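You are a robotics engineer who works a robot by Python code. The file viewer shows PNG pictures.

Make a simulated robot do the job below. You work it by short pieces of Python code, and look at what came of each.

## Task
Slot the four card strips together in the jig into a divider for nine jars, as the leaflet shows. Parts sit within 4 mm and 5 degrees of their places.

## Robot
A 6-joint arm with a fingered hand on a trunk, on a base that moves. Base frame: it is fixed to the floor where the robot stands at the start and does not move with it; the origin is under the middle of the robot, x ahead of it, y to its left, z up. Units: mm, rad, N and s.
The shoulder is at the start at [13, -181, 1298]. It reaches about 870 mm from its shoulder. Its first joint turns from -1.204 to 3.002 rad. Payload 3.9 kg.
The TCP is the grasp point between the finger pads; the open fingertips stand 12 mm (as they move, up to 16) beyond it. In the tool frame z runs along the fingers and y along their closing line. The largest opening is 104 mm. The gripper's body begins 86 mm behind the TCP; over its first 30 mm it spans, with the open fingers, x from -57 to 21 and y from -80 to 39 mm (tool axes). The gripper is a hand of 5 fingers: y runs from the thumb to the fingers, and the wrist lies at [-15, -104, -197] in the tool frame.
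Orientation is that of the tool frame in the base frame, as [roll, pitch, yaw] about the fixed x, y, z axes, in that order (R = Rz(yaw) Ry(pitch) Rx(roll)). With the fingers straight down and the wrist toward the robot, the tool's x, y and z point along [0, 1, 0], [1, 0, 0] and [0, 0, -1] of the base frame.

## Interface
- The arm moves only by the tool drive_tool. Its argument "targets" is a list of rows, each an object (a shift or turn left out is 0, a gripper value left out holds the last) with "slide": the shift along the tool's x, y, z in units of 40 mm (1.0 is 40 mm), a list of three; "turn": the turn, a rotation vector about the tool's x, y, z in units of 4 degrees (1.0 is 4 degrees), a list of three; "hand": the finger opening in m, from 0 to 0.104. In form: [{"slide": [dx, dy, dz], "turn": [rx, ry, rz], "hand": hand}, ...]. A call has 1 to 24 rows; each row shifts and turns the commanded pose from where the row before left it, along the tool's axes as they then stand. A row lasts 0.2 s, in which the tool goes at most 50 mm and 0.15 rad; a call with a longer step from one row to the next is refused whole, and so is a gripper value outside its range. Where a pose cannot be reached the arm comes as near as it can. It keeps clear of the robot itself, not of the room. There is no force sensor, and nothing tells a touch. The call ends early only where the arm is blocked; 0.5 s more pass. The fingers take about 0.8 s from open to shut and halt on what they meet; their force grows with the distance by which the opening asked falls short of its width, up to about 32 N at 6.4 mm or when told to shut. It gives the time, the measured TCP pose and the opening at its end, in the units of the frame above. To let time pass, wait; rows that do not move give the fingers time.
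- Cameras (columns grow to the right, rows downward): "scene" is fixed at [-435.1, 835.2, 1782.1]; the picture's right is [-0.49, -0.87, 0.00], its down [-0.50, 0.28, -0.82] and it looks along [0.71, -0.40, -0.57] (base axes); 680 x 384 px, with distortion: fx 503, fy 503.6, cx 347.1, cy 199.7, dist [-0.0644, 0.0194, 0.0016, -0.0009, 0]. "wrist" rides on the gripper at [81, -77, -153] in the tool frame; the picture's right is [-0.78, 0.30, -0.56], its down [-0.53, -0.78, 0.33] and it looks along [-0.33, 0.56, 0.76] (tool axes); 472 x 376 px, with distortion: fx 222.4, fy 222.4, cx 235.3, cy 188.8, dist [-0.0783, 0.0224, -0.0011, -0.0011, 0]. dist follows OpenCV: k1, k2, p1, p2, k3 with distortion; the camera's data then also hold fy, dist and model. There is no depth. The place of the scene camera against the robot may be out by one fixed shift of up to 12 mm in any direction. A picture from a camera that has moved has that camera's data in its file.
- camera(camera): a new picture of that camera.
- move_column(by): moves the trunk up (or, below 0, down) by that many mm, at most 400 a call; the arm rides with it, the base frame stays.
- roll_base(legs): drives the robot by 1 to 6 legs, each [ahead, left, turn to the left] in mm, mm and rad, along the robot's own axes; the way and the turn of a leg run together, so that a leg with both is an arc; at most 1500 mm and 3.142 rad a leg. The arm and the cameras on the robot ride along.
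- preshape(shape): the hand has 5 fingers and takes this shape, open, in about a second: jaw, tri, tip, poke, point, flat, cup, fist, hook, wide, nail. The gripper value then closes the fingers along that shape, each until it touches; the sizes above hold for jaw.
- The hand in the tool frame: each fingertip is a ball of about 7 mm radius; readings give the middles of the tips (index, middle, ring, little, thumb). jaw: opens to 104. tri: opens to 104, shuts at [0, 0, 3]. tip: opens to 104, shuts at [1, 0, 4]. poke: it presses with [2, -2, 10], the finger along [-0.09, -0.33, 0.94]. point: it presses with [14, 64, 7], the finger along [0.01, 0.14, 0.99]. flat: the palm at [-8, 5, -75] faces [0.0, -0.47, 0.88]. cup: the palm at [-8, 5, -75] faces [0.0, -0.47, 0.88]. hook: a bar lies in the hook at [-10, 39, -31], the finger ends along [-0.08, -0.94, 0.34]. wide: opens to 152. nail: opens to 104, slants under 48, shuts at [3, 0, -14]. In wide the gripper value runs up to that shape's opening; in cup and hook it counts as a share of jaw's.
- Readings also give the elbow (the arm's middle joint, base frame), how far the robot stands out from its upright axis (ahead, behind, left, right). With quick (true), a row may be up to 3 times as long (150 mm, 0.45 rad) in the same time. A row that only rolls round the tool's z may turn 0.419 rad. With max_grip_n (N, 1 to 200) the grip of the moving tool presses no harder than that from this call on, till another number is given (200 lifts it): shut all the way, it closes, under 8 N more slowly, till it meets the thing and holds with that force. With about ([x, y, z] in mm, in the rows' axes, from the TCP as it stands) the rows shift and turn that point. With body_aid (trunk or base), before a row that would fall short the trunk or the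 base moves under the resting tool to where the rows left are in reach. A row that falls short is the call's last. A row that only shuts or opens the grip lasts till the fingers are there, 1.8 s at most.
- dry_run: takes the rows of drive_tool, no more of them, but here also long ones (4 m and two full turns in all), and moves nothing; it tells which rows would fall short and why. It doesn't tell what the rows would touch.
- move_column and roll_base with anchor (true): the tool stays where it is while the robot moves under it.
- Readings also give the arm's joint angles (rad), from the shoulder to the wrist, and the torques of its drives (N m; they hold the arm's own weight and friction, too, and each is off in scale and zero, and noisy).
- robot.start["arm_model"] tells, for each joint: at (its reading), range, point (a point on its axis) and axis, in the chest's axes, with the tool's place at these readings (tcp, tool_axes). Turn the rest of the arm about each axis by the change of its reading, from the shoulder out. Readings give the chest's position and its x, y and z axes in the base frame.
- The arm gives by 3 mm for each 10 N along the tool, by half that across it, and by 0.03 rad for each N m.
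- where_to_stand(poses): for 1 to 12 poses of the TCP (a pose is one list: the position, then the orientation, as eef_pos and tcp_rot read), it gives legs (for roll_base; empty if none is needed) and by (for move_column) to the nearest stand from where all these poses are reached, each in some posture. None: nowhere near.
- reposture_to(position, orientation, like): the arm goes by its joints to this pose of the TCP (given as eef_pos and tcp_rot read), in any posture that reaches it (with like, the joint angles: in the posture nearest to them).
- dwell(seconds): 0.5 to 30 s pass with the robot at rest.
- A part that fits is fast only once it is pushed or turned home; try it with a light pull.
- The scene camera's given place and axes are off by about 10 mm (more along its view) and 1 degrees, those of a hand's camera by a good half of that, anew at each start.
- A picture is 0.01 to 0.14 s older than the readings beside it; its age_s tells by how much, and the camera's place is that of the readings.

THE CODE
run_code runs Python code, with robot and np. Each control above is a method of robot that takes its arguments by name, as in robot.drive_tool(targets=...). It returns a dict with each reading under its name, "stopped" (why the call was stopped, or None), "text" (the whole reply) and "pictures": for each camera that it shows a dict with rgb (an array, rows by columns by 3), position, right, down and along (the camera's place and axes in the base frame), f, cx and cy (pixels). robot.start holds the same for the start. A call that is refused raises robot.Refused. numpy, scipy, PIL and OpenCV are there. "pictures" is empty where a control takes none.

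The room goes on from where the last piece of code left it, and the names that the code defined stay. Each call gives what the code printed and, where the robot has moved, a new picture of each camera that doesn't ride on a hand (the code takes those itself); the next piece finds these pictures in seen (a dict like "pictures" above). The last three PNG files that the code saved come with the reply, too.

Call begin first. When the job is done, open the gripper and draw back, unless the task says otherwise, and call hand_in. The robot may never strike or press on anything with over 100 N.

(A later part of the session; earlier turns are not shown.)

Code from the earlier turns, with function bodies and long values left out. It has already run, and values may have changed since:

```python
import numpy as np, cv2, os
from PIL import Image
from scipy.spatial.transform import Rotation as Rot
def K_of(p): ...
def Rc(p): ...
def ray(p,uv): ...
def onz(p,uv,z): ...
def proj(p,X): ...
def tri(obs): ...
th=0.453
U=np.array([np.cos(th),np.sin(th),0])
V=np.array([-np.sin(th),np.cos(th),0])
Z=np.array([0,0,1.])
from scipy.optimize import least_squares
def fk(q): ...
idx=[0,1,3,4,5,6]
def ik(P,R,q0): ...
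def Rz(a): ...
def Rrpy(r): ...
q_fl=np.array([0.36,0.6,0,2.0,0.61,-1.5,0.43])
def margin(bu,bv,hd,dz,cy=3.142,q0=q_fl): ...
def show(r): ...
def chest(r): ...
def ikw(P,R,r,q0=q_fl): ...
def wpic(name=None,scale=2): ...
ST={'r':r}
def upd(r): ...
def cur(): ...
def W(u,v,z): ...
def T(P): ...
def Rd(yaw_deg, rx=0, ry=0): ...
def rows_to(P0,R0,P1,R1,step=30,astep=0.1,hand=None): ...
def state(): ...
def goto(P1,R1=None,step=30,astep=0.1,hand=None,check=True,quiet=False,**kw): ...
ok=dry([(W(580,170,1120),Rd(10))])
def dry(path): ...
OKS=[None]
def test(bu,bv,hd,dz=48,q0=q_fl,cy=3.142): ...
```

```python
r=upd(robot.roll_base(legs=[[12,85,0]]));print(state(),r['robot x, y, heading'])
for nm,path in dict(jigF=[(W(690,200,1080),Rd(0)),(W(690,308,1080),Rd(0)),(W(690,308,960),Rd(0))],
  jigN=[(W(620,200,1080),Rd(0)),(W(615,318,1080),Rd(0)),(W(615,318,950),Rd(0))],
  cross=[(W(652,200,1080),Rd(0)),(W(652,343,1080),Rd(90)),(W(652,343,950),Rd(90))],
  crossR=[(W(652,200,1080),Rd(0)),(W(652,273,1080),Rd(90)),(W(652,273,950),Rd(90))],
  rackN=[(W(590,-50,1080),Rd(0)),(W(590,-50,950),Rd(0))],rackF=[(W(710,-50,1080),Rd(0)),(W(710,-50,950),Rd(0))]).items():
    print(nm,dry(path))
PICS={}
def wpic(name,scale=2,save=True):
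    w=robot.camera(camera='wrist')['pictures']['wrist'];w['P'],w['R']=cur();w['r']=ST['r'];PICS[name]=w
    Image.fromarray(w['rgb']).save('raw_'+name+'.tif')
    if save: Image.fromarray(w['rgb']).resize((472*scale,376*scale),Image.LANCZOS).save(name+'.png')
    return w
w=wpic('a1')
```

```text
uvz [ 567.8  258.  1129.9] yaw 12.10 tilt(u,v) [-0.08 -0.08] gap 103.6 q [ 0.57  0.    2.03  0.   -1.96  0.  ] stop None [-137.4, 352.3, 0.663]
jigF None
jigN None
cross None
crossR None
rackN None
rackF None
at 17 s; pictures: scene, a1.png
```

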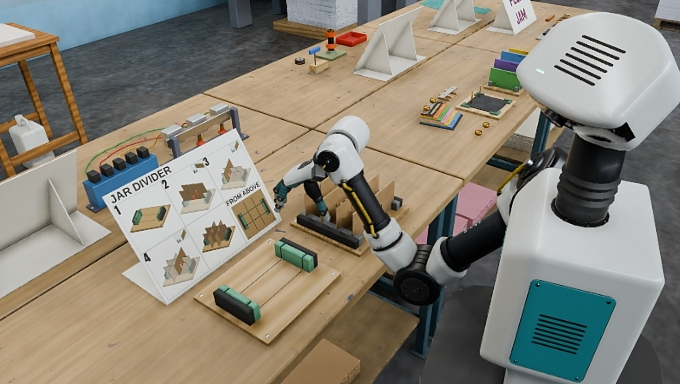

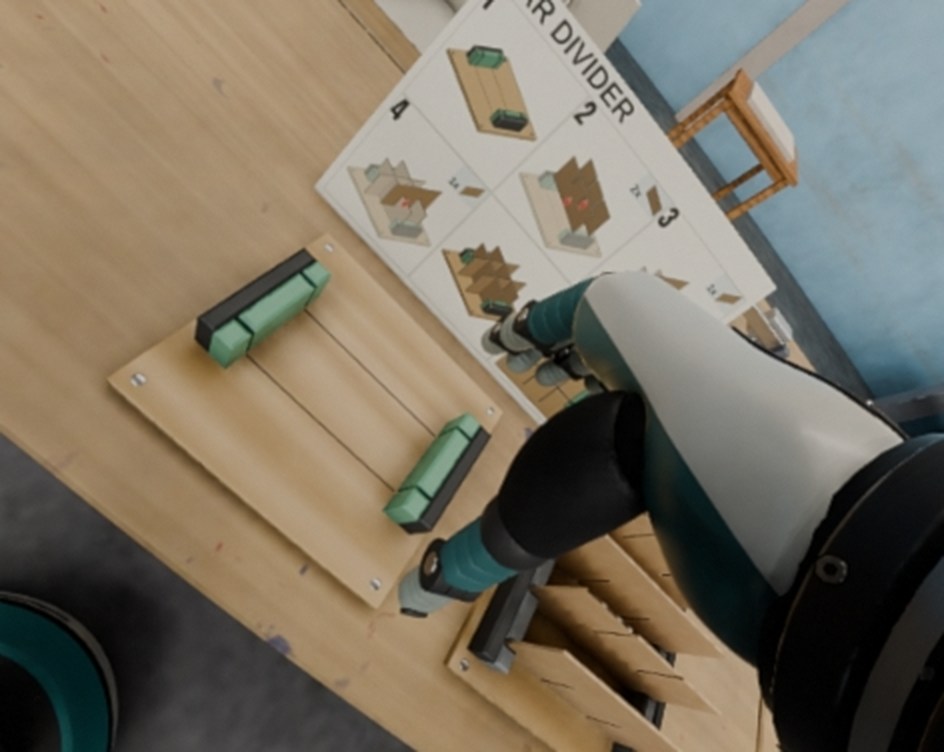

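```python
goto(W(700,230,1040),Rd(0));w=wpic('a2',save=False)
def rect(w,O,ex,ey,wd,ht,res):
    xs=np.arange(0,wd,res);ys=np.arange(0,ht,res)
    G=O+xs[None,:,None]*ex+ys[:,None,None]*ey
    Xc=(G.reshape(-1,3)-w['position'])@Rc(w)
    x=Xc[:,0]/Xc[:,2];y=Xc[:,1]/Xc[:,2];k1,k2,p1,p2,k3=w['dist'];r2=x*x+y*y;f=1+k1*r2+k2*r2*r2
    xd=x*f+2*p1*x*y+p2*(r2+2*x*x);yd=y*f+p1*(r2+2*y*y)+2*p2*x*y
    mx=(xd*w['f']+w['cx']);my=(yd*w['fy']+w['cy']);mx[Xc[:,2]<5]=-10
    return cv2.remap(w['rgb'],mx.reshape(G.shape[:2]).astype('f4'),my.reshape(G.shape[:2]).astype('f4'),cv2.INTER_CUBIC)
lean=np.radians(35);up=np.sin(lean)*U+np.cos(lean)*Z
Image.fromarray(rect(w,W(822,510,873)+300*up,-V,-up,460,310,0.35)).save('leaf.png')
Image.fromarray(w['rgb']).resize((944,752),Image.LANCZOS).save('a2.png')
```

```text
uvz [ 698.2  230.1 1040.7] yaw -0.22 tilt(u,v) [0.03 0.17] gap 103.6 q [ 0.68  0.08  1.4  -0.05 -1.45  0.18] stop None
at 18 s; pictures: scene, leaf.png, a2.png
```

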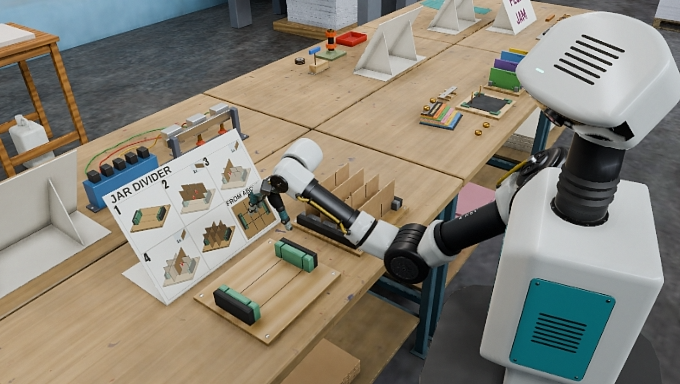

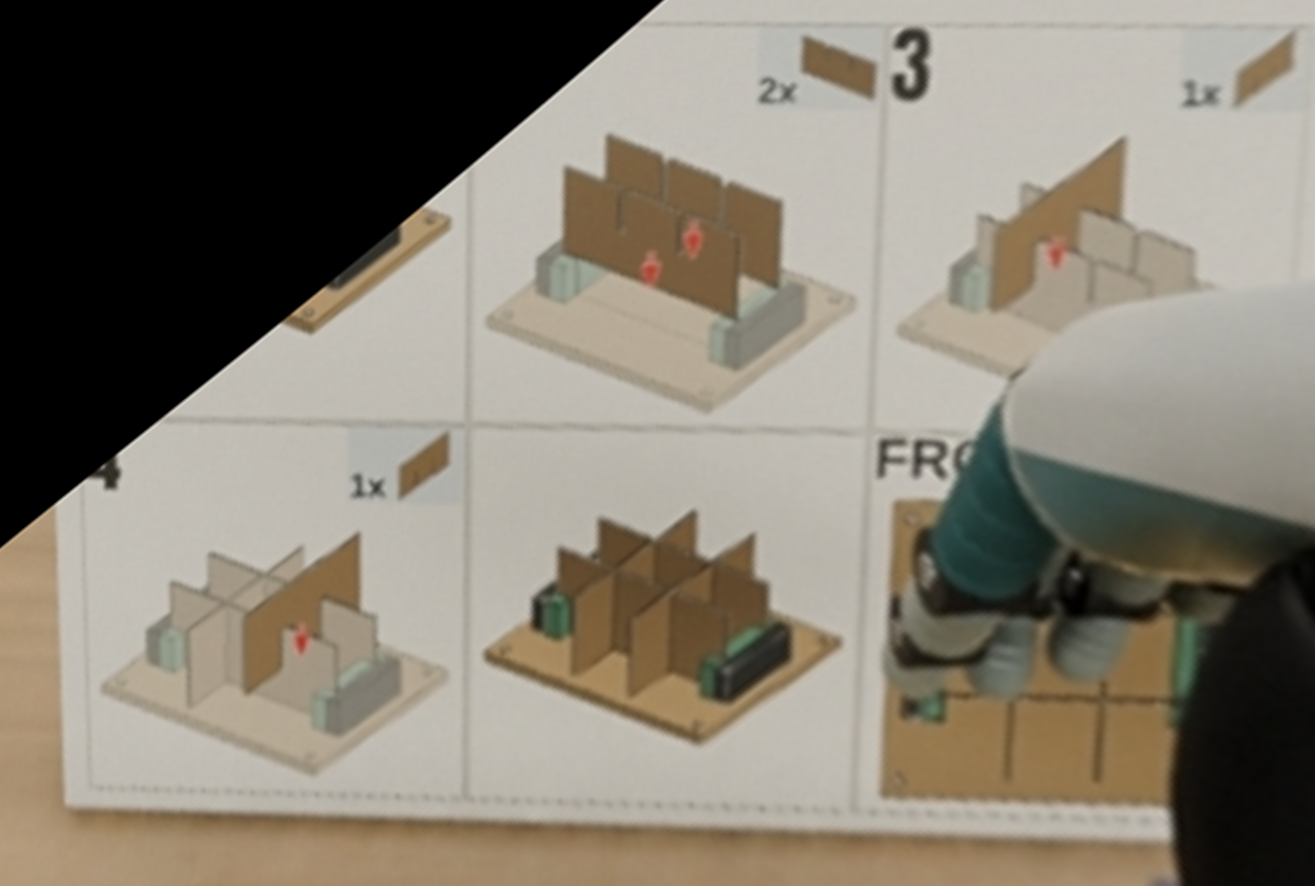

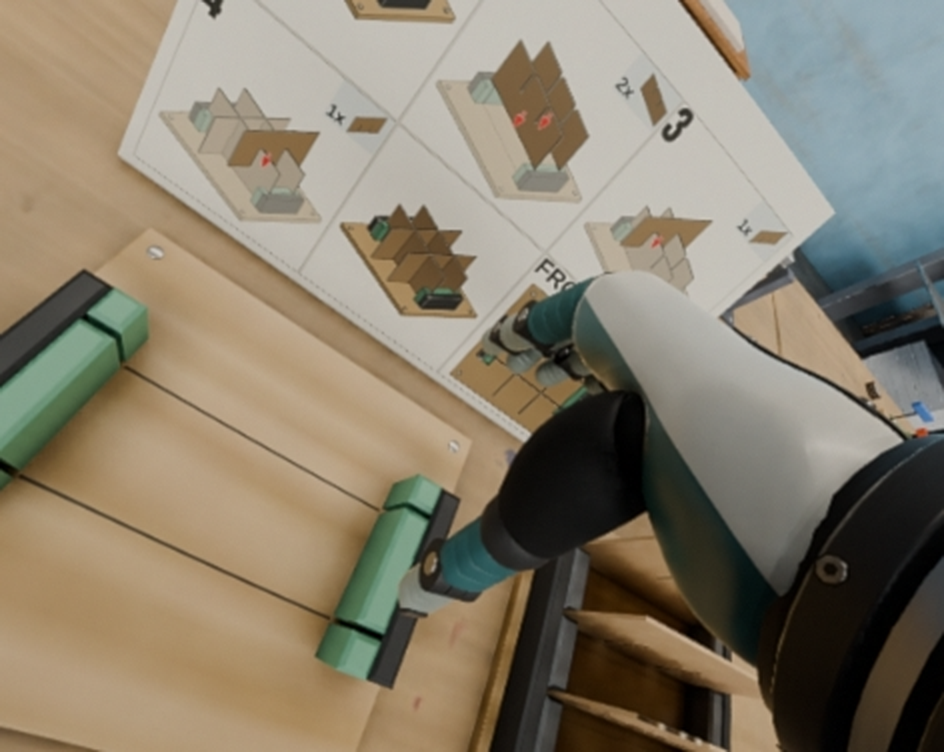

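```python
views=[('b1',W(650,250,1000),Rd(0)),('b2',W(625,190,1030),Rd(0)),('b3',W(650,230,1030),Rd(45)),('b4',W(660,290,1030),Rd(90)),('b5',W(620,230,1020),Rd(75,0,0)),('b6',W(640,250,1060),Rd(20,-15,10))]
for n,P,R in views:
    r=goto(P,R)
    if r is not None: wpic(n,save=False)
def sheet(names,fn,cols=3):
    ims=[PICS[n]['rgb'] for n in names if n in PICS]
    while len(ims)%cols: ims.append(np.zeros_like(ims[0]))
    Image.fromarray(np.vstack([np.hstack(ims[i:i+cols]) for i in range(0,len(ims),cols)])).save(fn)
sheet([v[0] for v in views],'sheet.png')
```

```text
uvz [650.9 247.9 998.1] yaw 0.24 tilt(u,v) [0.09 0.  ] gap 103.6 q [ 0.51  0.01  1.56 -0.12 -1.43  0.18] stop None
uvz [ 623.2  191.8 1031.6] yaw 0.24 tilt(u,v) [-0.03  0.06] gap 103.6 q [ 0.45  0.18  1.76  0.05 -1.58  0.2 ] stop None
uvz [ 652.5  231.5 1029.5] yaw 44.64 tilt(u,v) [ 0.01 -0.39] gap 103.6 q [ 0.61  0.27  1.54  0.59 -1.59 -0.48] stop None
uvz [ 658.6  288.9 1028.6] yaw 90.09 tilt(u,v) [-0.29  0.21] gap 103.6 q [ 0.93  0.18  1.02  0.78 -1.82 -1.25] stop None
uvz [ 620.   229.5 1022. ] yaw 74.68 tilt(u,v) [ 0.23 -0.03] gap 103.6 q [ 0.64  0.34  1.47  0.91 -1.77 -0.91] stop None
uvz [ 640.9  251.  1059. ] yaw 17.28 tilt(u,v) [10.57 14.15] gap 103.6 q [ 0.39  0.27  1.86  0.46 -1.32  0.08] stop None
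at 28 s; pictures: scene, sheet.png
```

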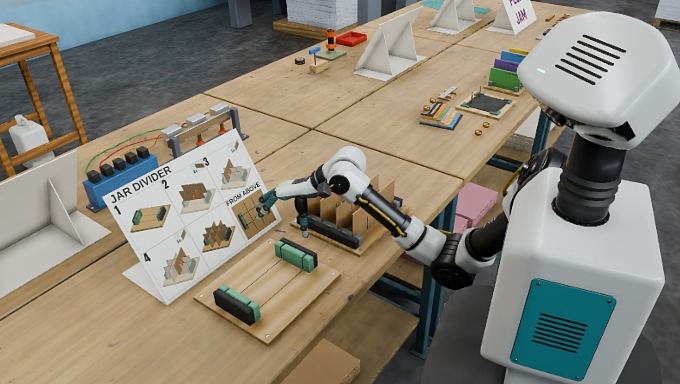

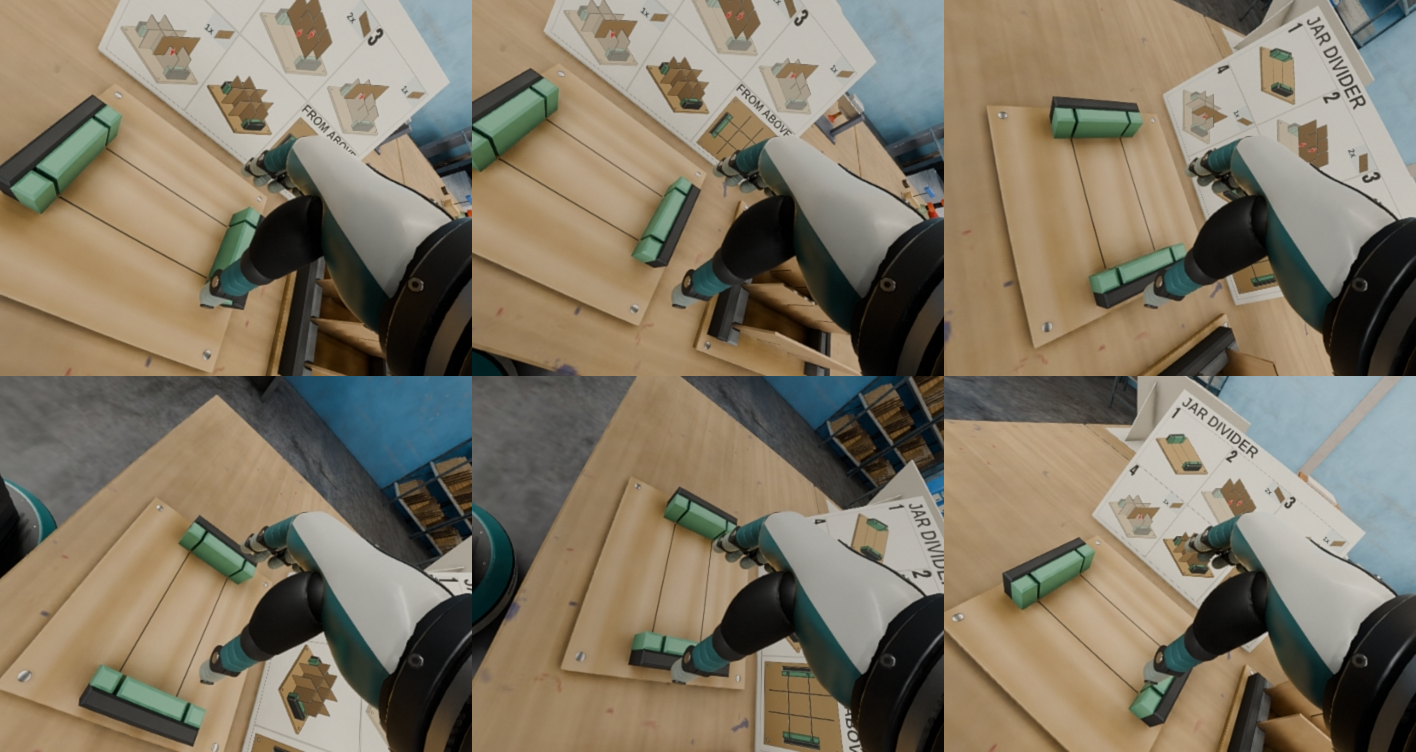

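```python
P_,R_=cur();ST['cmd']=(P_+W(0.6,-0.5,0.2),R_);LOG=[]
def dry(path):
    P0,R0=ST['cmd'];rows=[]
    for P1,R1 in path:
        rows+=rows_to(P0,R0,P1,R1,120,0.5);P0,R0=P1,R1
    d=robot.dry_run(targets=rows);ST['dry']=d;return d.get('would fall short')
def goto(P1,R1=None,step=30,astep=0.1,hand=None,check=True,quiet=False,**kw):
    P0,R0=ST['cmd']
    if R1 is None: R1=R0
    P1=np.array(P1,float)
    if check:
        d=dry([(P1,R1)])
        if d is not None: print('DRY:',d);return None
    rows=rows_to(P0,R0,P1,R1,step,astep,hand)
    for i in range(0,len(rows),24):
        r=upd(robot.drive_tool(targets=rows[i:i+24],**kw))
        if r.get('stopped'): break
    ST['cmd']=(P1,R1)
    P,R=cur();e=T(P-P1);er=np.degrees(T(Rot.from_matrix(R@R1.T).as_rotvec()))
    LOG.append((T(P1),e,er))
    if r.get('stopped'): ST['cmd']=(P,R);print(r['text'])
    if not quiet or r.get('stopped'): print(state(),'err',e.round(1),er.round(2))
    return r
views=[('c1',W(640,100,1080),Rd(0)),('c2',W(600,-60,1060),Rd(0)),('c3',W(610,-140,1040),Rd(0)),('c4',W(660,-150,1040),Rd(0)),('c5',W(600,-110,1050),Rd(30)),('c6',W(540,-110,1030),Rd(10,-15,0)),]
for n,P,R in views:
    r=goto(P,R)
    if r is not None: wpic(n,save=False)
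sheet([v[0] for v in views],'sheet.png')
```

```text
uvz [ 640.4   97.7 1082.3] yaw 0.24 tilt(u,v) [0.09 0.23] gap 103.6 q [ 0.5   0.51  1.75  0.38 -1.6   0.25] stop None err [ 0.4 -2.3  2.3] [ 0.23 -0.09  0.24]
uvz [ 599.6  -60.  1059.3] yaw 0.24 tilt(u,v) [0.2  0.29] gap 103.6 q [ 0.08  1.16  1.7   0.96 -1.08  0.37] stop None err [-0.4  0.  -0.7] [ 0.29 -0.21  0.24]
uvz [ 611.1 -141.1 1039.3] yaw 0.24 tilt(u,v) [0.2  0.29] gap 103.6 q [ 0.23  1.11  1.37  1.06 -1.05  0.03] stop None err [ 1.1 -1.1 -0.7] [ 0.29 -0.21  0.24]
uvz [ 664.4 -150.7 1038.5] yaw 0.36 tilt(u,v) [ 0.02 -0.11] gap 103.6 q [ 0.67  0.88  0.99  0.82 -1.18 -0.25] stop None err [ 4.4 -0.7 -1.5] [-0.11 -0.02  0.36]
uvz [ 601.6 -111.1 1050.1] yaw 30.15 tilt(u,v) [0.24 0.  ] gap 103.6 q [ 0.36  1.11  1.28  1.39 -1.25 -0.61] stop None err [ 1.6 -1.1  0.1] [ 0.   -0.24  0.15]
DRY: row 1 (row 1: the arm can't take that pose from this posture; short by 39.0 mm and 0.262 rad; no clear posture reaches the last pose from here; it does with the base 0.0 mm ahead and 100.0 to the left; it does with the tool turned by [-0.314, 0.419, 0.0] rad about the base axes; with body_aid the robot looks for a place from which the rows are in reach)
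at 37 s; pictures: scene, sheet.png
```

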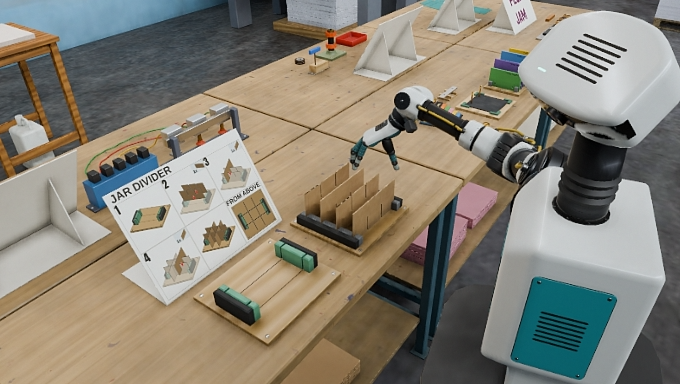

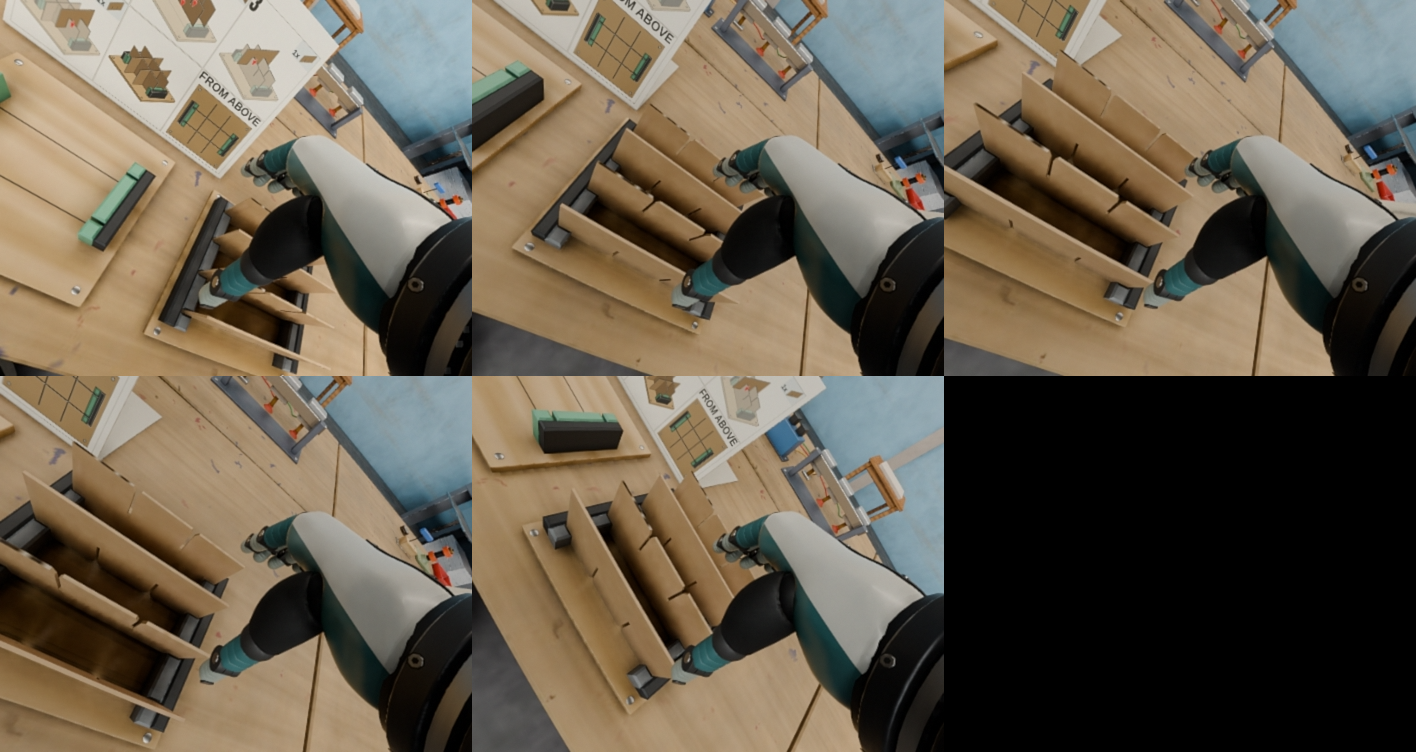

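```python
np.set_printoptions(precision=3)
for n,w in PICS.items():
    print(n,w['R'].T@(w['position']-w['P']),(w['R'].T@Rc(w))[:,2],(w['R'].T@Rc(w))[:,0])
names=list(PICS)
st=np.stack([PICS[n]['rgb'].astype(float) for n in names]);
handpoly=np.array([(238,160),(262,142),(290,130),(325,130),(350,150),(420,185),(472,210),(472,376),(372,376),(368,335),(335,305),(318,265),(265,290),(238,308),(205,315),(193,300),(205,270),(235,250),(250,222),(275,200),(255,195),(240,182)],np.int32)
MASK=np.full((376,472),255,np.uint8);cv2.fillPoly(MASK,[handpoly],0);MASK=cv2.erode(MASK,np.ones((9,9),np.uint8))
sift=cv2.SIFT_create(contrastThreshold=0.012,edgeThreshold=8)
FE={}
def feats(n,mask=MASK):
    g=cv2.cvtColor(PICS[n]['rgb'],cv2.COLOR_RGB2GRAY)
    s=cv2.SIFT_create(0,4,0.012,8,1.6,cv2.CV_32F,True) if True else sift
    k,d=s.detectAndCompute(g,mask);d=np.sqrt(d/d.sum(1,keepdims=True))
    FE[n]=(np.array([a.pt for a in k]),d)
for n in names: feats(n)
print([len(FE[n][0]) for n in names])
```

```text
a1 [  81.437  -76.067 -150.461] [-0.333  0.556  0.762] [-0.777  0.296 -0.556]
a2 [  83.092  -75.305 -151.096] [-0.334  0.557  0.761] [-0.775  0.297 -0.558]
b1 [  84.433  -76.465 -151.522] [-0.334  0.555  0.761] [-0.776  0.296 -0.557]
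b2 [  81.466  -74.987 -151.474] [-0.333  0.556  0.762] [-0.777  0.296 -0.556]
b3 [  80.146  -75.626 -151.857] [-0.336  0.555  0.761] [-0.776  0.295 -0.558]
b4 [  79.936  -76.737 -152.079] [-0.334  0.556  0.762] [-0.776  0.297 -0.557]
b5 [  79.878  -75.763 -150.366] [-0.334  0.558  0.76 ] [-0.775  0.296 -0.558]
b6 [  79.938  -76.618 -151.937] [-0.334  0.557  0.76 ] [-0.776  0.296 -0.557]
c1 [  81.787  -74.61  -151.493] [-0.333  0.556  0.762] [-0.777  0.296 -0.556]
c2 [  80.943  -76.357 -151.972] [-0.334  0.556  0.761] [-0.776  0.297 -0.557]
c3 [  80.495  -75.242 -150.371] [-0.333  0.556  0.762] [-0.776  0.297 -0.556]
c4 [  80.975  -75.879 -152.693] [-0.335  0.556  0.761] [-0.777  0.293 -0.557]
c5 [  82.161  -74.859 -151.535] [-0.333  0.554  0.763] [-0.777  0.297 -0.555]
[665, 644, 631, 688, 570, 720, 736, 638, 873, 663, 542, 593, 693]
at 37 s; pictures: none, as the robot has not moved
```

```python
import itertools
from scipy.sparse import lil_matrix
def nrm(w,uv): return cv2.undistortPoints(np.array(uv,float).reshape(-1,1,2),K_of(w),np.array(w['dist'],float))[:,0]
def match(a,b,thr=7):
    (pa,da),(pb,db)=FE[a],FE[b];S=da@db.T
    j=S.argmax(1);s=np.sort(S,1);d1=np.sqrt(np.maximum(2-2*s[:,-1],0));d2=np.sqrt(np.maximum(2-2*s[:,-2],0))
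    ok=(d1<0.85*d2)&(S.argmax(0)[j]==np.arange(len(j)));i=np.where(ok)[0];j=j[ok]
    if len(i)==0: return []
    A,B=PICS[a],PICS[b]
    ra=np.c_[nrm(A,pa[i]),np.ones(len(i))]@Rc(A).T;rb=np.c_[nrm(B,pb[j]),np.ones(len(i))]@Rc(B).T
    ra/=np.linalg.norm(ra,axis=1,keepdims=True);rb/=np.linalg.norm(rb,axis=1,keepdims=True)
    t=B['position']-A['position'];n=np.cross(t,ra);n/=np.linalg.norm(n,axis=1,keepdims=True)
    e=np.abs((n*rb).sum(1))*222
    return [(x,y) for x,y,z in zip(i,j,e) if z<thr]
def tracks(names):
    par={}
    def f(x):
        while par.setdefault(x,x)!=x: x=par[x]
        return x
    for a,b in itertools.combinations(names,2):
        for i,j in match(a,b): par[f((a,i))]=f((b,j))
    G={}
    for x in list(par): G.setdefault(f(x),[]).append(x)
    out=[]
    for g in G.values():
        if len(set(n for n,_ in g))!=len(g) or len(g)<3: continue
        obs=[(n,FE[n][0][i]) for n,i in g]
        X,res=tri([(PICS[n],uv) for n,uv in obs])
        d=np.linalg.norm(X-PICS[obs[0][0]]['position'])
        if max(res)<0.02*d and 80<d<1200 and min(np.dot(X-PICS[n]['position'],PICS[n]['along']) for n,_ in obs)>50: out.append((X,obs))
    return out
TR=tracks(names);print(len(TR),sum(len(o) for _,o in TR))
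def BA(names,TR,sp=1.0,sr=0.002,src='pic',x0=None,fixhe=None):
    nc=len(names);ni={n:i for i,n in enumerate(names)}
    ci=np.array([ni[n] for _,o in TR for n,_ in o]);pi_=np.array([k for k,(_,o) in enumerate(TR) for _ in o])
    ob=np.vstack([nrm(PICS[n],uv) for _,o in TR for n,uv in o])
    if src=='pic':
        C0=np.array([PICS[n]['position'] for n in names]);R0=np.array([Rc(PICS[n]) for n in names])
    else:
        C0=np.array([PICS[n]['P']+PICS[n]['R']@tN for n in names]);R0=np.array([PICS[n]['R']@RN for n in names])
    def cams(x):
        he=x[:6];d=x[6:6+6*nc].reshape(nc,6)
        C=C0+R0@he[:3]+d[:,:3];R=Rot.from_rotvec(d[:,3:]/200).as_matrix()@R0@Rot.from_rotvec(he[3:]/200).as_matrix()
        return C,R,d
    def f(x):
        C,R,d=cams(x);X=x[6+6*nc:].reshape(-1,3)
        Xc=np.einsum('nji,nj->ni',R[ci],X[pi_]-C[ci]);e=(Xc[:,:2]/Xc[:,2:]-ob)*222.4/0.3
        m=np.linalg.norm(e,axis=1,keepdims=True)+1e-9;e=e*np.sqrt(np.log1p(m*m/2)*2)/m
        return np.r_[e.ravel(),(d/np.r_[[sp]*3,[sr*200]*3]).ravel(),x[:3]/6,x[3:6]/200/0.012]
    if x0 is None: x0=np.r_[np.zeros(6+6*nc),np.array([X for X,_ in TR]).ravel()]
    J=lil_matrix((2*len(ci)+6*nc+6,len(x0)),dtype=int)
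    for k,(c,p_) in enumerate(zip(ci,pi_)):
        J[2*k:2*k+2,:6]=1;J[2*k:2*k+2,6+6*c:12+6*c]=1;J[2*k:2*k+2,6+6*nc+3*p_:9+6*nc+3*p_]=1
    for k in range(6*nc): J[2*len(ci)+k,6+k]=1
    for k in range(6): J[2*len(ci)+6*nc+k,k]=1
    # LM with sparse normal equations
    from scipy.optimize._numdiff import approx_derivative,group_columns
    from scipy.sparse.linalg import spsolve
    import scipy.sparse as sp_
    J=J.tocsr();gr=group_columns(J);x=x0.copy();lam=1e-3;r_=f(x)
    for it in range(60):
        Jx=approx_derivative(f,x,method='2-point',abs_step=1e-5,sparsity=(J,gr),f0=r_);H=(Jx.T@Jx).tocsc();g=Jx.T@r_
        while True:
            dx=-spsolve(H+lam*sp_.identity(len(x),format='csc'),g);rn=f(x+dx)
            if rn@rn<r_@r_ or lam>1e6: break
            lam*=5
        gain=r_@r_-rn@rn;x=x+dx;r_=rn;lam=max(lam/5,1e-6)
        if gain<0.01: break
    C,R,d=cams(x);X=x[6+6*nc:].reshape(-1,3)
    Xc=np.einsum('nji,nj->ni',R[ci],X[pi_]-C[ci]);e=np.linalg.norm(Xc[:,:2]/Xc[:,2:]-ob,axis=1)*222.4
    print('it',it,'cost',r_@r_,'median px',np.median(e),'he',x[:3],np.degrees(x[3:6]/200))
    return x,C,R,d,X
tN=np.mean([w['R'].T@(w['position']-w['P']) for w in PICS.values()],0);RN=Rot.from_matrix([w['R'].T@Rc(w) for w in PICS.values()]).mean().as_matrix()
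for src in ('pic','eef'):
    x,C,R,d,X=BA(names,TR,src=src)
    for n,dd in zip(names,d): print(n,dd[:3].round(2),(dd[3:]/200*1000).round(1))
```

```text
442 1707
it 45 cost 1887.9082633868363 median px 0.16940604027415845 he [0.77  6.938 0.102] [ 0.156 -0.317 -0.05 ]
a1 [0.15 0.47 0.56] [-0.2 -1.5  0.9]
a2 [-0.18 -0.57  0.33] [-1.   1.  -1.2]
b1 [ 0.47 -0.23  0.56] [ 1.6 -0.9  0.6]
b2 [ 0.29  0.19 -0.37] [ 0.7 -0.5  0.6]
b3 [ 0.21  0.11 -0.33] [-0.7  1.4  0.4]
b4 [-0.07  0.57 -0.36] [ 0.5 -1.1 -0.6]
b5 [-0.3  -0.47  0.12] [ 0.2  1.1 -1.6]
b6 [ 0.1   0.23 -0.27] [-0.5  1.4 -0.2]
c1 [-0.58 -0.42 -0.72] [ 0.5 -0.5  1. ]
c2 [-0.24  1.    0.  ] [0.3 0.2 0.3]
c3 [ 0.1  -0.31  0.3 ] [-0.2 -0.2  0.1]
c4 [-0.19  0.64 -0.26] [-0.3  1.   0.3]
c5 [ 0.24 -1.18  0.46] [-0.4 -1.6 -0. ]
it 58 cost 1910.9322181864277 median px 0.17198687386111705 he [ 2.989  6.318 -4.13 ] [ 0.125 -0.334 -0.071]
a1 [ 0.21 -0.03 -0.45] [-0.  -0.2  0.3]
a2 [-0.47  0.15 -0.05] [-1.8  0.4  0.1]
b1 [-1.39  1.09  0.71] [ 1.2 -0.5  0.2]
b2 [ 1.01 -0.17 -0.33] [0.7 0.1 0.4]
b3 [ 0.79 -0.3   0.14] [-1.5  0.5 -1.2]
b4 [-0.18  0.08  0.19] [ 0.1 -1.1 -0.3]
b5 [-0.1  -0.04 -0.77] [ 1.6  0.7 -0.1]
b6 [ 0.65 -0.41  0.33] [-0.1  0.3 -0.2]
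c1 [ 0.17 -0.14 -0.82] [ 1.2 -0.2  0.5]
c2 [-0.66  0.24  0.44] [-0.4 -0.4  1.4]
c3 [ 0.78 -0.83 -0.7 ] [-0.7  0.1  1.5]
c4 [-0.38  0.18  0.94] [ 0.4 -0.3 -2.6]
c5 [-0.43  0.19  0.39] [-0.2  1.   0.1]
at 37 s; pictures: none, as the robot has not moved
```

```python
np.set_printoptions(precision=2)
goto(W(640,100,1090),Rd(10))
views=[('d1',W(680,200,1070),Rd(0,-30,0)),('d2',W(640,300,1050),Rd(30,0,30)),('d3',W(620,220,1040),Rd(20,0,-25)),('d4',W(600,220,1030),Rd(20,18,0)),('d5',W(660,320,1060),Rd(60,-25,15)),('d6',W(660,290,990),Rd(60,0,0))]
for n,P,R in views:
    r=goto(P,R)
    if r is not None: wpic(n,save=False)
sheet([v[0] for v in views],'sheet.png')
```

```text
uvz [ 639.4   99.7 1092.2] yaw 10.44 tilt(u,v) [ 0.18 -0.14] gap 103.6 q [ 0.51  0.57  1.75  0.54 -1.59  0.12] stop None err [-0.6 -0.3  2.2] [-0.14 -0.18  0.44]
uvz [ 681.7  200.9 1071.8] yaw 0.14 tilt(u,v) [28.9  -0.06] gap 103.6 q [ 0.32  0.14  1.79 -0.12 -0.96  0.26] stop None err [1.7 0.9 1.8] [-0.11 -0.29  0.07]
uvz [ 640.2  298.5 1051. ] yaw 30.45 tilt(u,v) [-14.5   24.61] gap 103.6 q [ 0.64  0.29  1.48  0.89 -1.57  0.01] stop None err [ 0.2 -1.5  1. ] [-0.09 -0.02  0.45]
uvz [ 619.2  220.  1040.7] yaw 20.14 tilt(u,v) [  8.28 -22.79] gap 103.6 q [ 0.43 -0.06  1.77 -0.32 -1.48 -0.38] stop None err [-0.8 -0.   0.7] [-0.06  0.06  0.14]
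uvz [ 599.3  219.5 1030.5] yaw 20.10 tilt(u,v) [-16.62  -6.34] gap 103.6 q [ 0.62  0.13  1.59  0.18 -1.88 -0.12] stop None err [-0.7 -0.5  0.5] [-0.24 -0.    0.18]
uvz [ 660.1  321.4 1061.5] yaw 53.57 tilt(u,v) [ 0.57 27.41] gap 103.6 q [ 0.63  0.32  1.43  1.18 -1.38 -0.58] stop None err [0.1 1.4 1.5] [-0.33 -0.26  0.27]
uvz [660.9 291.6 992. ] yaw 60.40 tilt(u,v) [ 0.03 -0.19] gap 103.6 q [ 0.69  0.15  1.32  0.61 -1.57 -0.78] stop None err [0.9 1.6 2. ] [-0.19 -0.03  0.4 ]
at 52 s; pictures: scene, sheet.png
```

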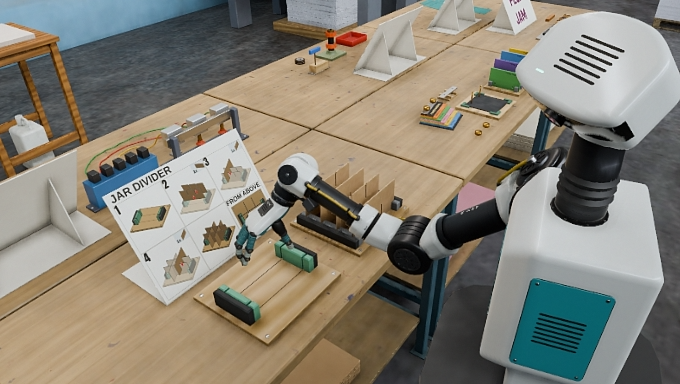

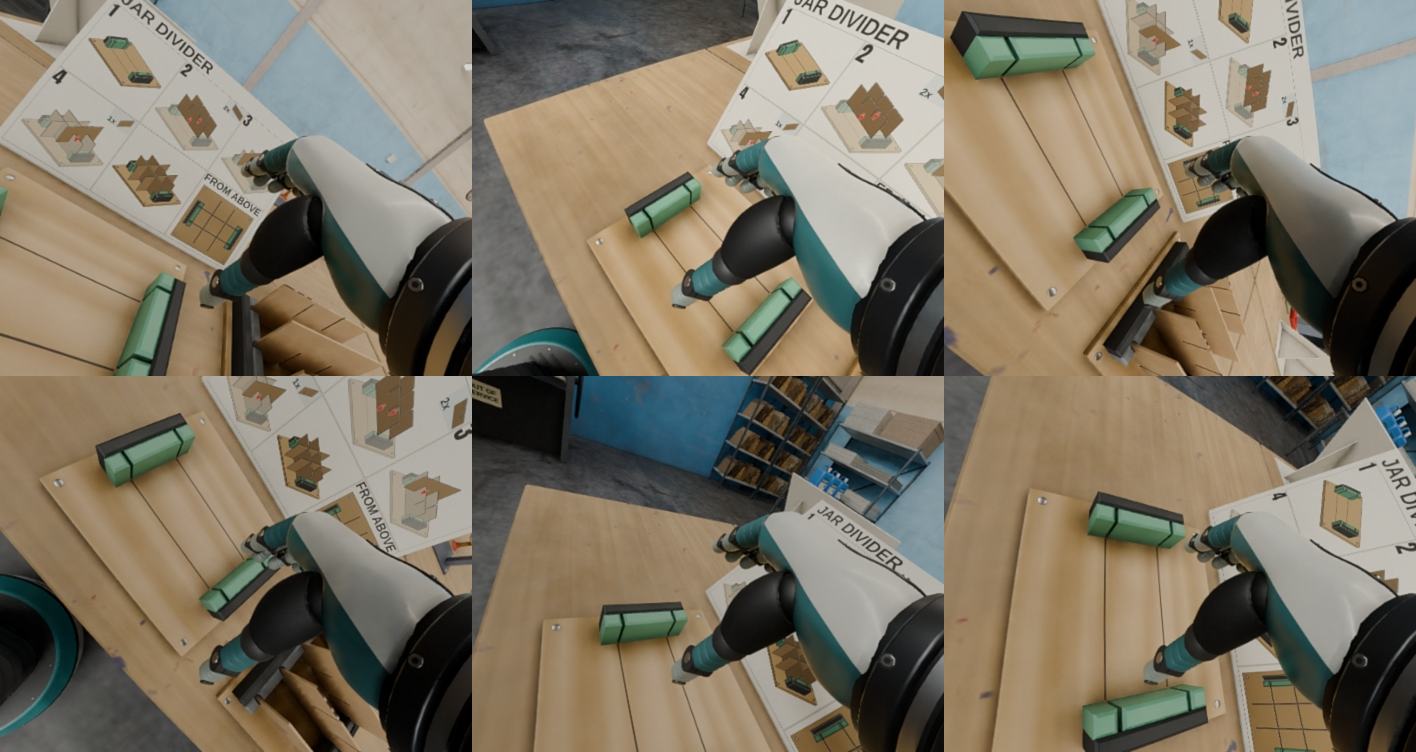

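```python
names=list(PICS)
for n in names:
    if n not in FE: feats(n)
tN=np.mean([w['R'].T@(w['position']-w['P']) for w in PICS.values()],0);RN=Rot.from_matrix([w['R'].T@Rc(w) for w in PICS.values()]).mean().as_matrix()
print(tN)
def toolpose(w):  # mean of TCP reading and the picture's camera pose
    R2=Rc(w)@RN.T;R=Rot.from_matrix([R2,w['R']]).mean().as_matrix()
    return (w['P']+w['position']-R2@tN)/2,R
TR=tracks(names);print(len(TR),sum(len(o) for _,o in TR))
raw={n:(PICS[n]['P'].copy(),PICS[n]['R'].copy()) for n in names}
x1,_,_,d1,_=BA(names,TR,sp=0.6,sr=0.0012,src='pic');print(d1.std(0))
x2,_,_,d2,_=BA(names,TR,sp=0.6,sr=0.0012,src='eef',x0=x1);print(d2.std(0))
for n in names: PICS[n]['P'],PICS[n]['R']=toolpose(PICS[n])
x,C,R,d,X=BA(names,TR,sp=0.5,sr=0.001,src='eef',x0=x2);print(d.std(0))
for n in names: PICS[n]['P'],PICS[n]['R']=raw[n]
tH=tN+RN@x[:3];RH=RN@Rot.from_rotvec(x[3:6]/200).as_matrix();print(tH)
def mkcam(w,C,R):
    c=dict(w);c['position']=C;c['right'],c['down'],c['along']=R.T;return c
CAM={n:mkcam(PICS[n],C[i],R[i]) for i,n in enumerate(names)}
MAPX=X;MAPTR=TR
Xt=T(X);print(np.histogram(Xt[:,2],np.arange(860,900,2)))
```

```text
[  81.28  -75.81 -151.37]
614 2783
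it 43 cost 3638.4410006460766 median px 0.20513369697076084 he [ 1.65  6.36 -1.56] [ 0.18 -0.31 -0.03]
[0.31 0.48 0.45 0.14 0.17 0.14]
it 51 cost 3669.2903018950096 median px 0.2069666979264661 he [ 1.94  6.94 -3.29] [ 0.16 -0.29 -0.01]
[0.58 0.58 0.48 0.19 0.13 0.19]
it 22 cost 3636.4264780734625 median px 0.2060364694320528 he [ 1.8   6.65 -2.43] [ 0.17 -0.3  -0.02]
[0.34 0.34 0.3  0.14 0.1  0.12]
[  77.14  -81.79 -152.  ]
(array([ 0,  0,  0,  1,  0,  0,  0,  3,  8, 33, 19,  4,  7, 10, 12, 18, 13,  6,  7]), array([860, 862, 864, 866, 868, 870, 872, 874, 876, 878, 880, 882, 884, 886, 888, 890, 892, 894, 896, 898]))
at 52 s; pictures: none, as the robot has not moved
```

```python
from PIL import ImageDraw
def crop(c,box,s=6,grid=10,marks=None,lines=None):
    x0,y0,x1,y1=box
    M=np.array([[s,0,-(x0)*s],[0,s,-(y0)*s]],float)
    im=Image.fromarray(cv2.warpAffine(c['rgb'],M,((x1-x0)*s,(y1-y0)*s),flags=cv2.INTER_CUBIC));d=ImageDraw.Draw(im)
    if grid:
        for x in range((x0//grid+1)*grid,x1,grid): d.line([((x-x0)*s,0),((x-x0)*s,6)],fill='yellow');d.text(((x-x0)*s+2,6),str(x),fill='yellow')
        for y in range((y0//grid+1)*grid,y1,grid): d.line([(0,(y-y0)*s),(6,(y-y0)*s)],fill='yellow');d.text((8,(y-y0)*s-4),str(y),fill='yellow')
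    if marks is not None:
        for u,v in proj(c,marks): 
            a,b=(u-x0)*s,(v-y0)*s;d.ellipse([a-2,b-2,a+2,b+2],outline='red')
    if lines is not None:
        for L in lines:
            A,B=L[0],L[1];q=proj(c,np.linspace(A,B,12));d.line([((u-x0)*s,(v-y0)*s) for u,v in q],fill=L[2] if len(L)>2 else 'red',width=1)
    return im
def stack(ims,fn,vert=False):
    if vert:
        o=Image.new('RGB',(max(i.width for i in ims),sum(i.height for i in ims)));y=0
        for i in ims:o.paste(i,(0,y));y+=i.height
    else:
        o=Image.new('RGB',(sum(i.width for i in ims),max(i.height for i in ims)));x=0
        for i in ims:o.paste(i,(x,0));x+=i.width
    if fn: o.save(fn)
    return o
stack([crop(CAM['d3'],(0,0,170,95),8),crop(CAM['d6'],(125,295,280,376),8)],'z1.png',True)
def ortho(c,z,u0,u1,v0,v1,res=0.3):
    im=Image.fromarray(rect(c,W(u1,v1,z),-V,-U,v1-v0,u1-u0,res));d=ImageDraw.Draw(im)
    for v in range(int(np.ceil(v0/20)*20),int(v1),20): d.line([((v1-v)/res,0),((v1-v)/res,8)],fill='yellow');d.text(((v1-v)/res+2,8),str(v),fill='yellow')
    for u in range(int(np.ceil(u0/20)*20),int(u1),20): d.line([(0,(u1-u)/res),(8,(u1-u)/res)],fill='yellow');d.text((10,(u1-u)/res-4),str(u),fill='yellow')
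    return im
stack([stack([ortho(CAM[n],888,520,790,150,470,0.5) for n in ns],None) for ns in (('b1','b3'),('b4','d6'))],'z2.png',True)
```

```text
at 52 s; pictures: z1.png, z2.png
```

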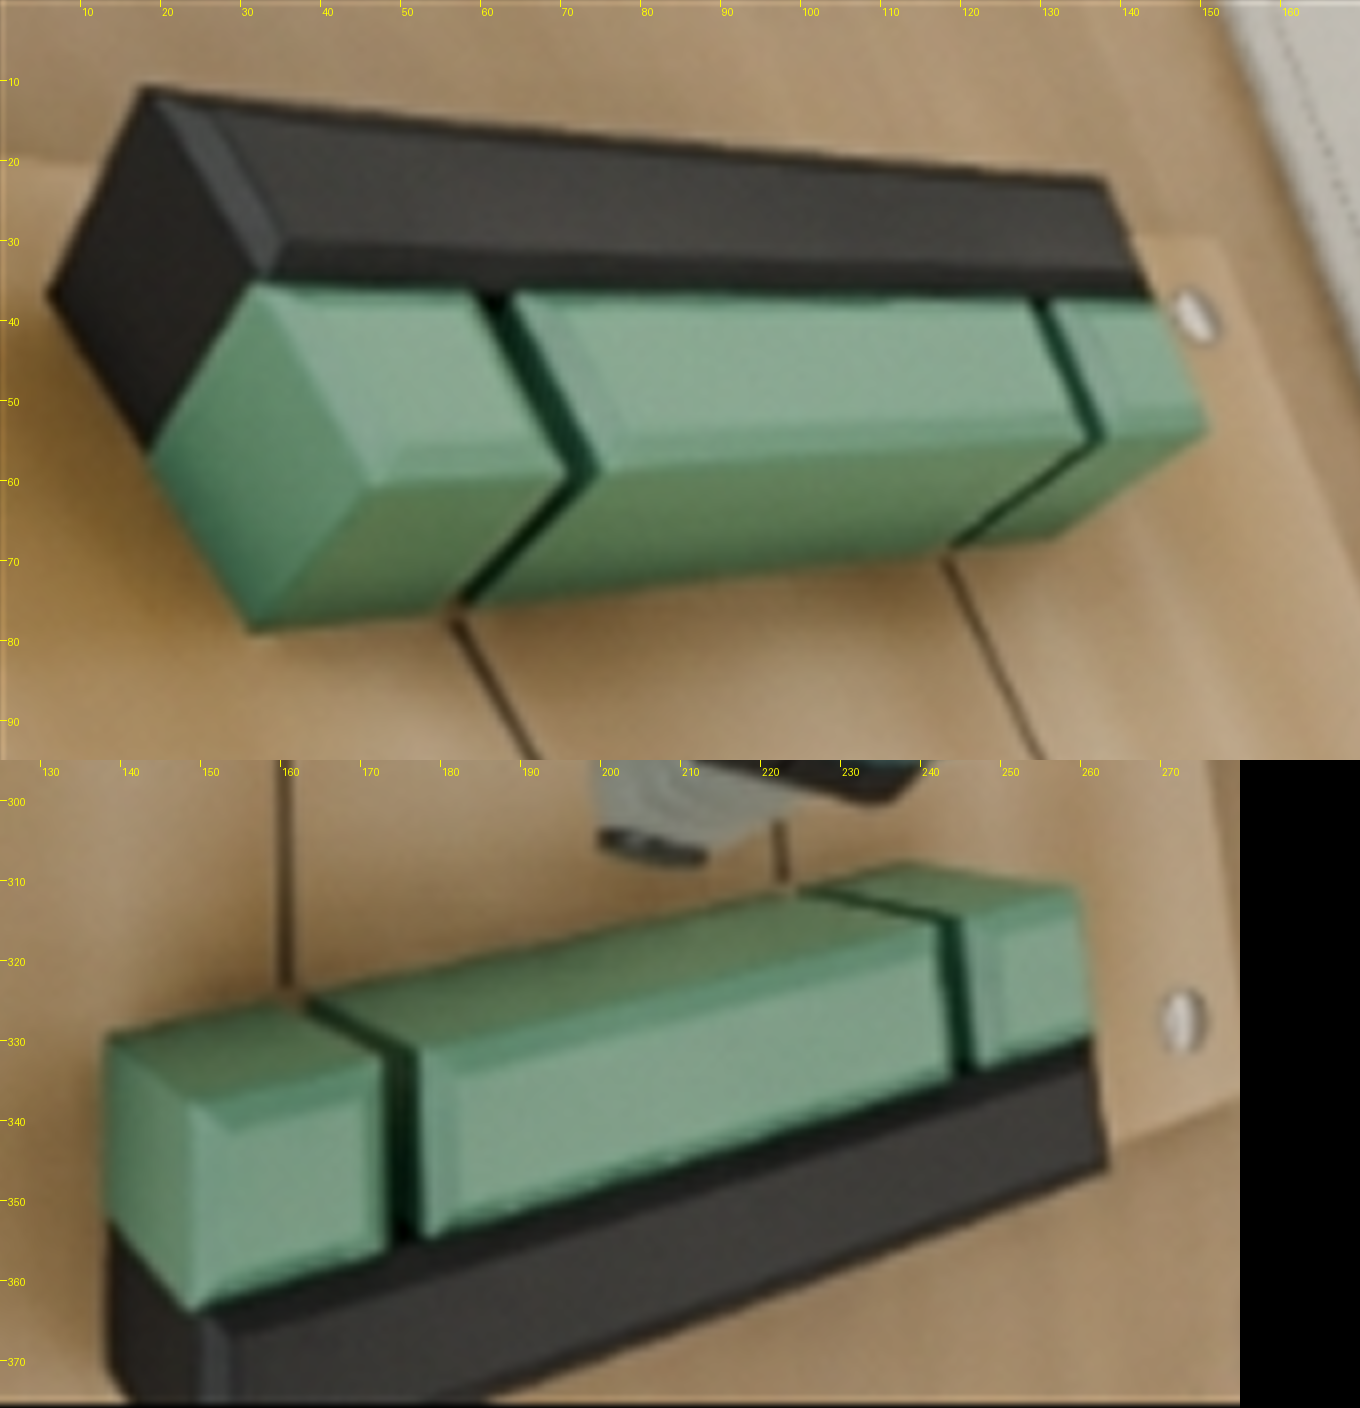

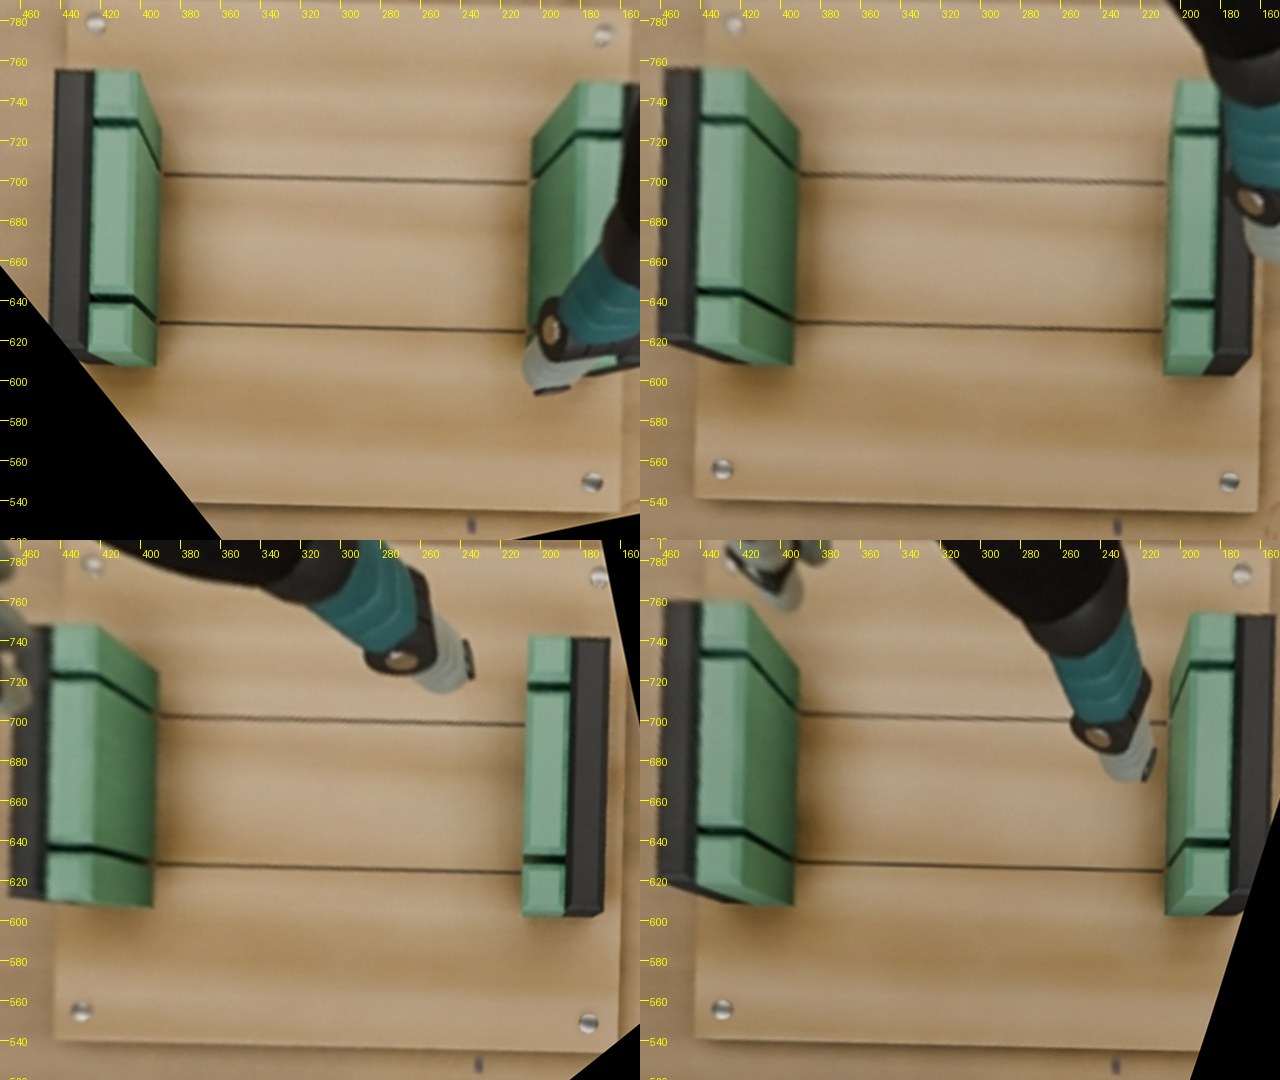

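```python
from scipy.ndimage import map_coordinates,gaussian_filter1d
def samp(c,uv,chan=None):
    im=c['rgb'].astype(float);g=im.mean(2) if chan is None else im@np.array(chan,float)
    return map_coordinates(g,[uv[...,1],uv[...,0]],order=3,mode='nearest')
def findpts(c,A,B,kind='dark',n=20,rng=3,chan=None,mask=MASK,minc=6,sign=0):
    Xs=np.linspace(A,B,n);q=proj(c,Xs);q2=proj(c,Xs+(B-A)*1e-3);t=q2-q;t/=np.linalg.norm(t,axis=1,keepdims=True);nn=np.c_[-t[:,1],t[:,0]]
    s=np.arange(-rng-2,rng+2.01,0.1);out=[]
    G=q[:,None,None,:]+s[None,:,None,None]*nn[:,None,None,:]+np.array([-1,0,1.])[None,None,:,None]*t[:,None,None,:]
    pr=samp(c,G,chan).mean(2)
    for i in range(n):
        u,v=q[i]
        if not(3<u<468 and 3<v<372) or (Xs[i]-c['position'])@c['along']<20: continue
        if mask is not None and mask[int(v),int(u)]==0: continue
        if kind=='dark': y=gaussian_filter1d(pr[i],8,order=2,mode='nearest')*100
        elif kind=='light': y=-gaussian_filter1d(pr[i],8,order=2,mode='nearest')*100
        else:
            y=gaussian_filter1d(pr[i],5,order=1,mode='nearest')*10;y=np.abs(y) if sign==0 else y*sign
        y2=y[20:-20];k=y2.argmax()
        if k in(0,len(y2)-1) or y2[k]<minc: continue
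        out.append(q[i]+s[20+k]*nn[i])
    return np.array(out).reshape(-1,2)
def lineres(c,uv,A,B):
    if len(uv)==0: return np.zeros(0)
    d=np.c_[nrm(c,uv),np.ones(len(uv))];Rr=Rc(c)
    n=np.cross((A-c['position'])@Rr,(B-c['position'])@Rr);return d@n/np.linalg.norm(n[:2])*c['f']
def fitmodel(model,x0,cams,iters=2,verbose=True,prior=None):
    # model(x)-> list of (A,B,opts)
    x=np.array(x0,float)
    for it in range(iters):
        L=model(x);D=[(c,k,findpts(c,l[0],l[1],**l[2])) for c in cams for k,l in enumerate(L) if True]
        D=[d for d in D if len(d[2])]
        def f(x):
            L=model(x);r=np.concatenate([lineres(c,uv,L[k][0],L[k][1]) for c,k,uv in D])
            return r if prior is None else np.r_[r,prior(x)]
        s=least_squares(f,x,loss='cauchy',f_scale=0.4);x=s.x
    if verbose:
        try: sd=np.sqrt(np.diag(np.linalg.inv(s.jac.T@s.jac)))*0.3
        except: sd=None
        print('x',x.round(2),'n',len(s.fun),'med',np.median(np.abs(s.fun)).round(2),'sd',None if sd is None else sd.round(2))
    ST['D']=D
    return x
def frame(u,v,yaw):
    a=np.radians(yaw);e1=np.cos(a)*U+np.sin(a)*V;e2=-np.sin(a)*U+np.cos(a)*V
    return lambda a_,b_,z: u*U+v*V+a_*e1+b_*e2+z*Z
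def m1(x):
    F=frame(x[0],299,x[1]);return [(F(s*x[2]/2,-80,x[3]),F(s*x[2]/2,80,x[3]),dict(kind='dark')) for s in(-1,1)]
jc=[CAM[n] for n in ('a1','a2','b1','b2','b3','b4','b5','b6','d1','d2','d3','d4','d5','d6')]
xj=fitmodel(m1,[664,-1.3,74,888],jc)
F=frame(xj[0],299,xj[1])
def ortho2(c,F,z,a0,a1,b0,b1,res=0.2,tick=10):
    O=F(a1,b1,z);ex=F(0,-1,0)-F(0,0,0);ey=F(-1,0,0)-F(0,0,0)
    im=Image.fromarray(rect(c,O,ex,ey,b1-b0,a1-a0,res));d=ImageDraw.Draw(im)
    for v in range(int(np.ceil(b0/tick)*tick),int(b1),tick): d.line([((b1-v)/res,0),((b1-v)/res,8)],fill='yellow');d.text(((b1-v)/res+2,8),str(v),fill='yellow')
    for u in range(int(np.ceil(a0/tick)*tick),int(a1),tick): d.line([(0,(a1-u)/res),(8,(a1-u)/res)],fill='yellow');d.text((10,(a1-u)/res-4),str(u),fill='yellow')
    return im
# green/black boundary and slot centre at comb top
def m2(x):
    F=frame(xj[0],x[0],xj[1]);L=[]
    for s in(-1,1):
        for t in (-1,1): L.append((F(t*xj[2]/2+x[3],s*96,x[2]),F(t*xj[2]/2+x[3],s*106,x[2]),dict(kind='dark',n=6,rng=5)))
        L.append((F(-30,s*x[1],x[2]),F(30,s*x[1],x[2]),dict(kind='edge',chan=(-1,1,0),rng=6,minc=2)))
    return L
x2=fitmodel(m2,[299,111,925,0],jc,iters=3)
F=frame(xj[0],x2[0],xj[1])
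stack([stack([ortho2(CAM[n],F,x2[2],-70,70,80,135) for n in ('b1','d3','d4','b3','d6')],None),stack([ortho2(CAM[n],F,x2[2],-70,70,-135,-80) for n in ('a2','b2','b4','d6','d1')],None)],'z1.png',True)
```

```text
x [662.2   -1.42  73.03 891.75] n 487 med 0.1 sd [0.06 0.02 0.05 0.14]
x [298.4  109.27 934.71  -0.66] n 660 med 0.2 sd [0.03 0.05 0.13 0.07]
at 52 s; pictures: z1.png
```

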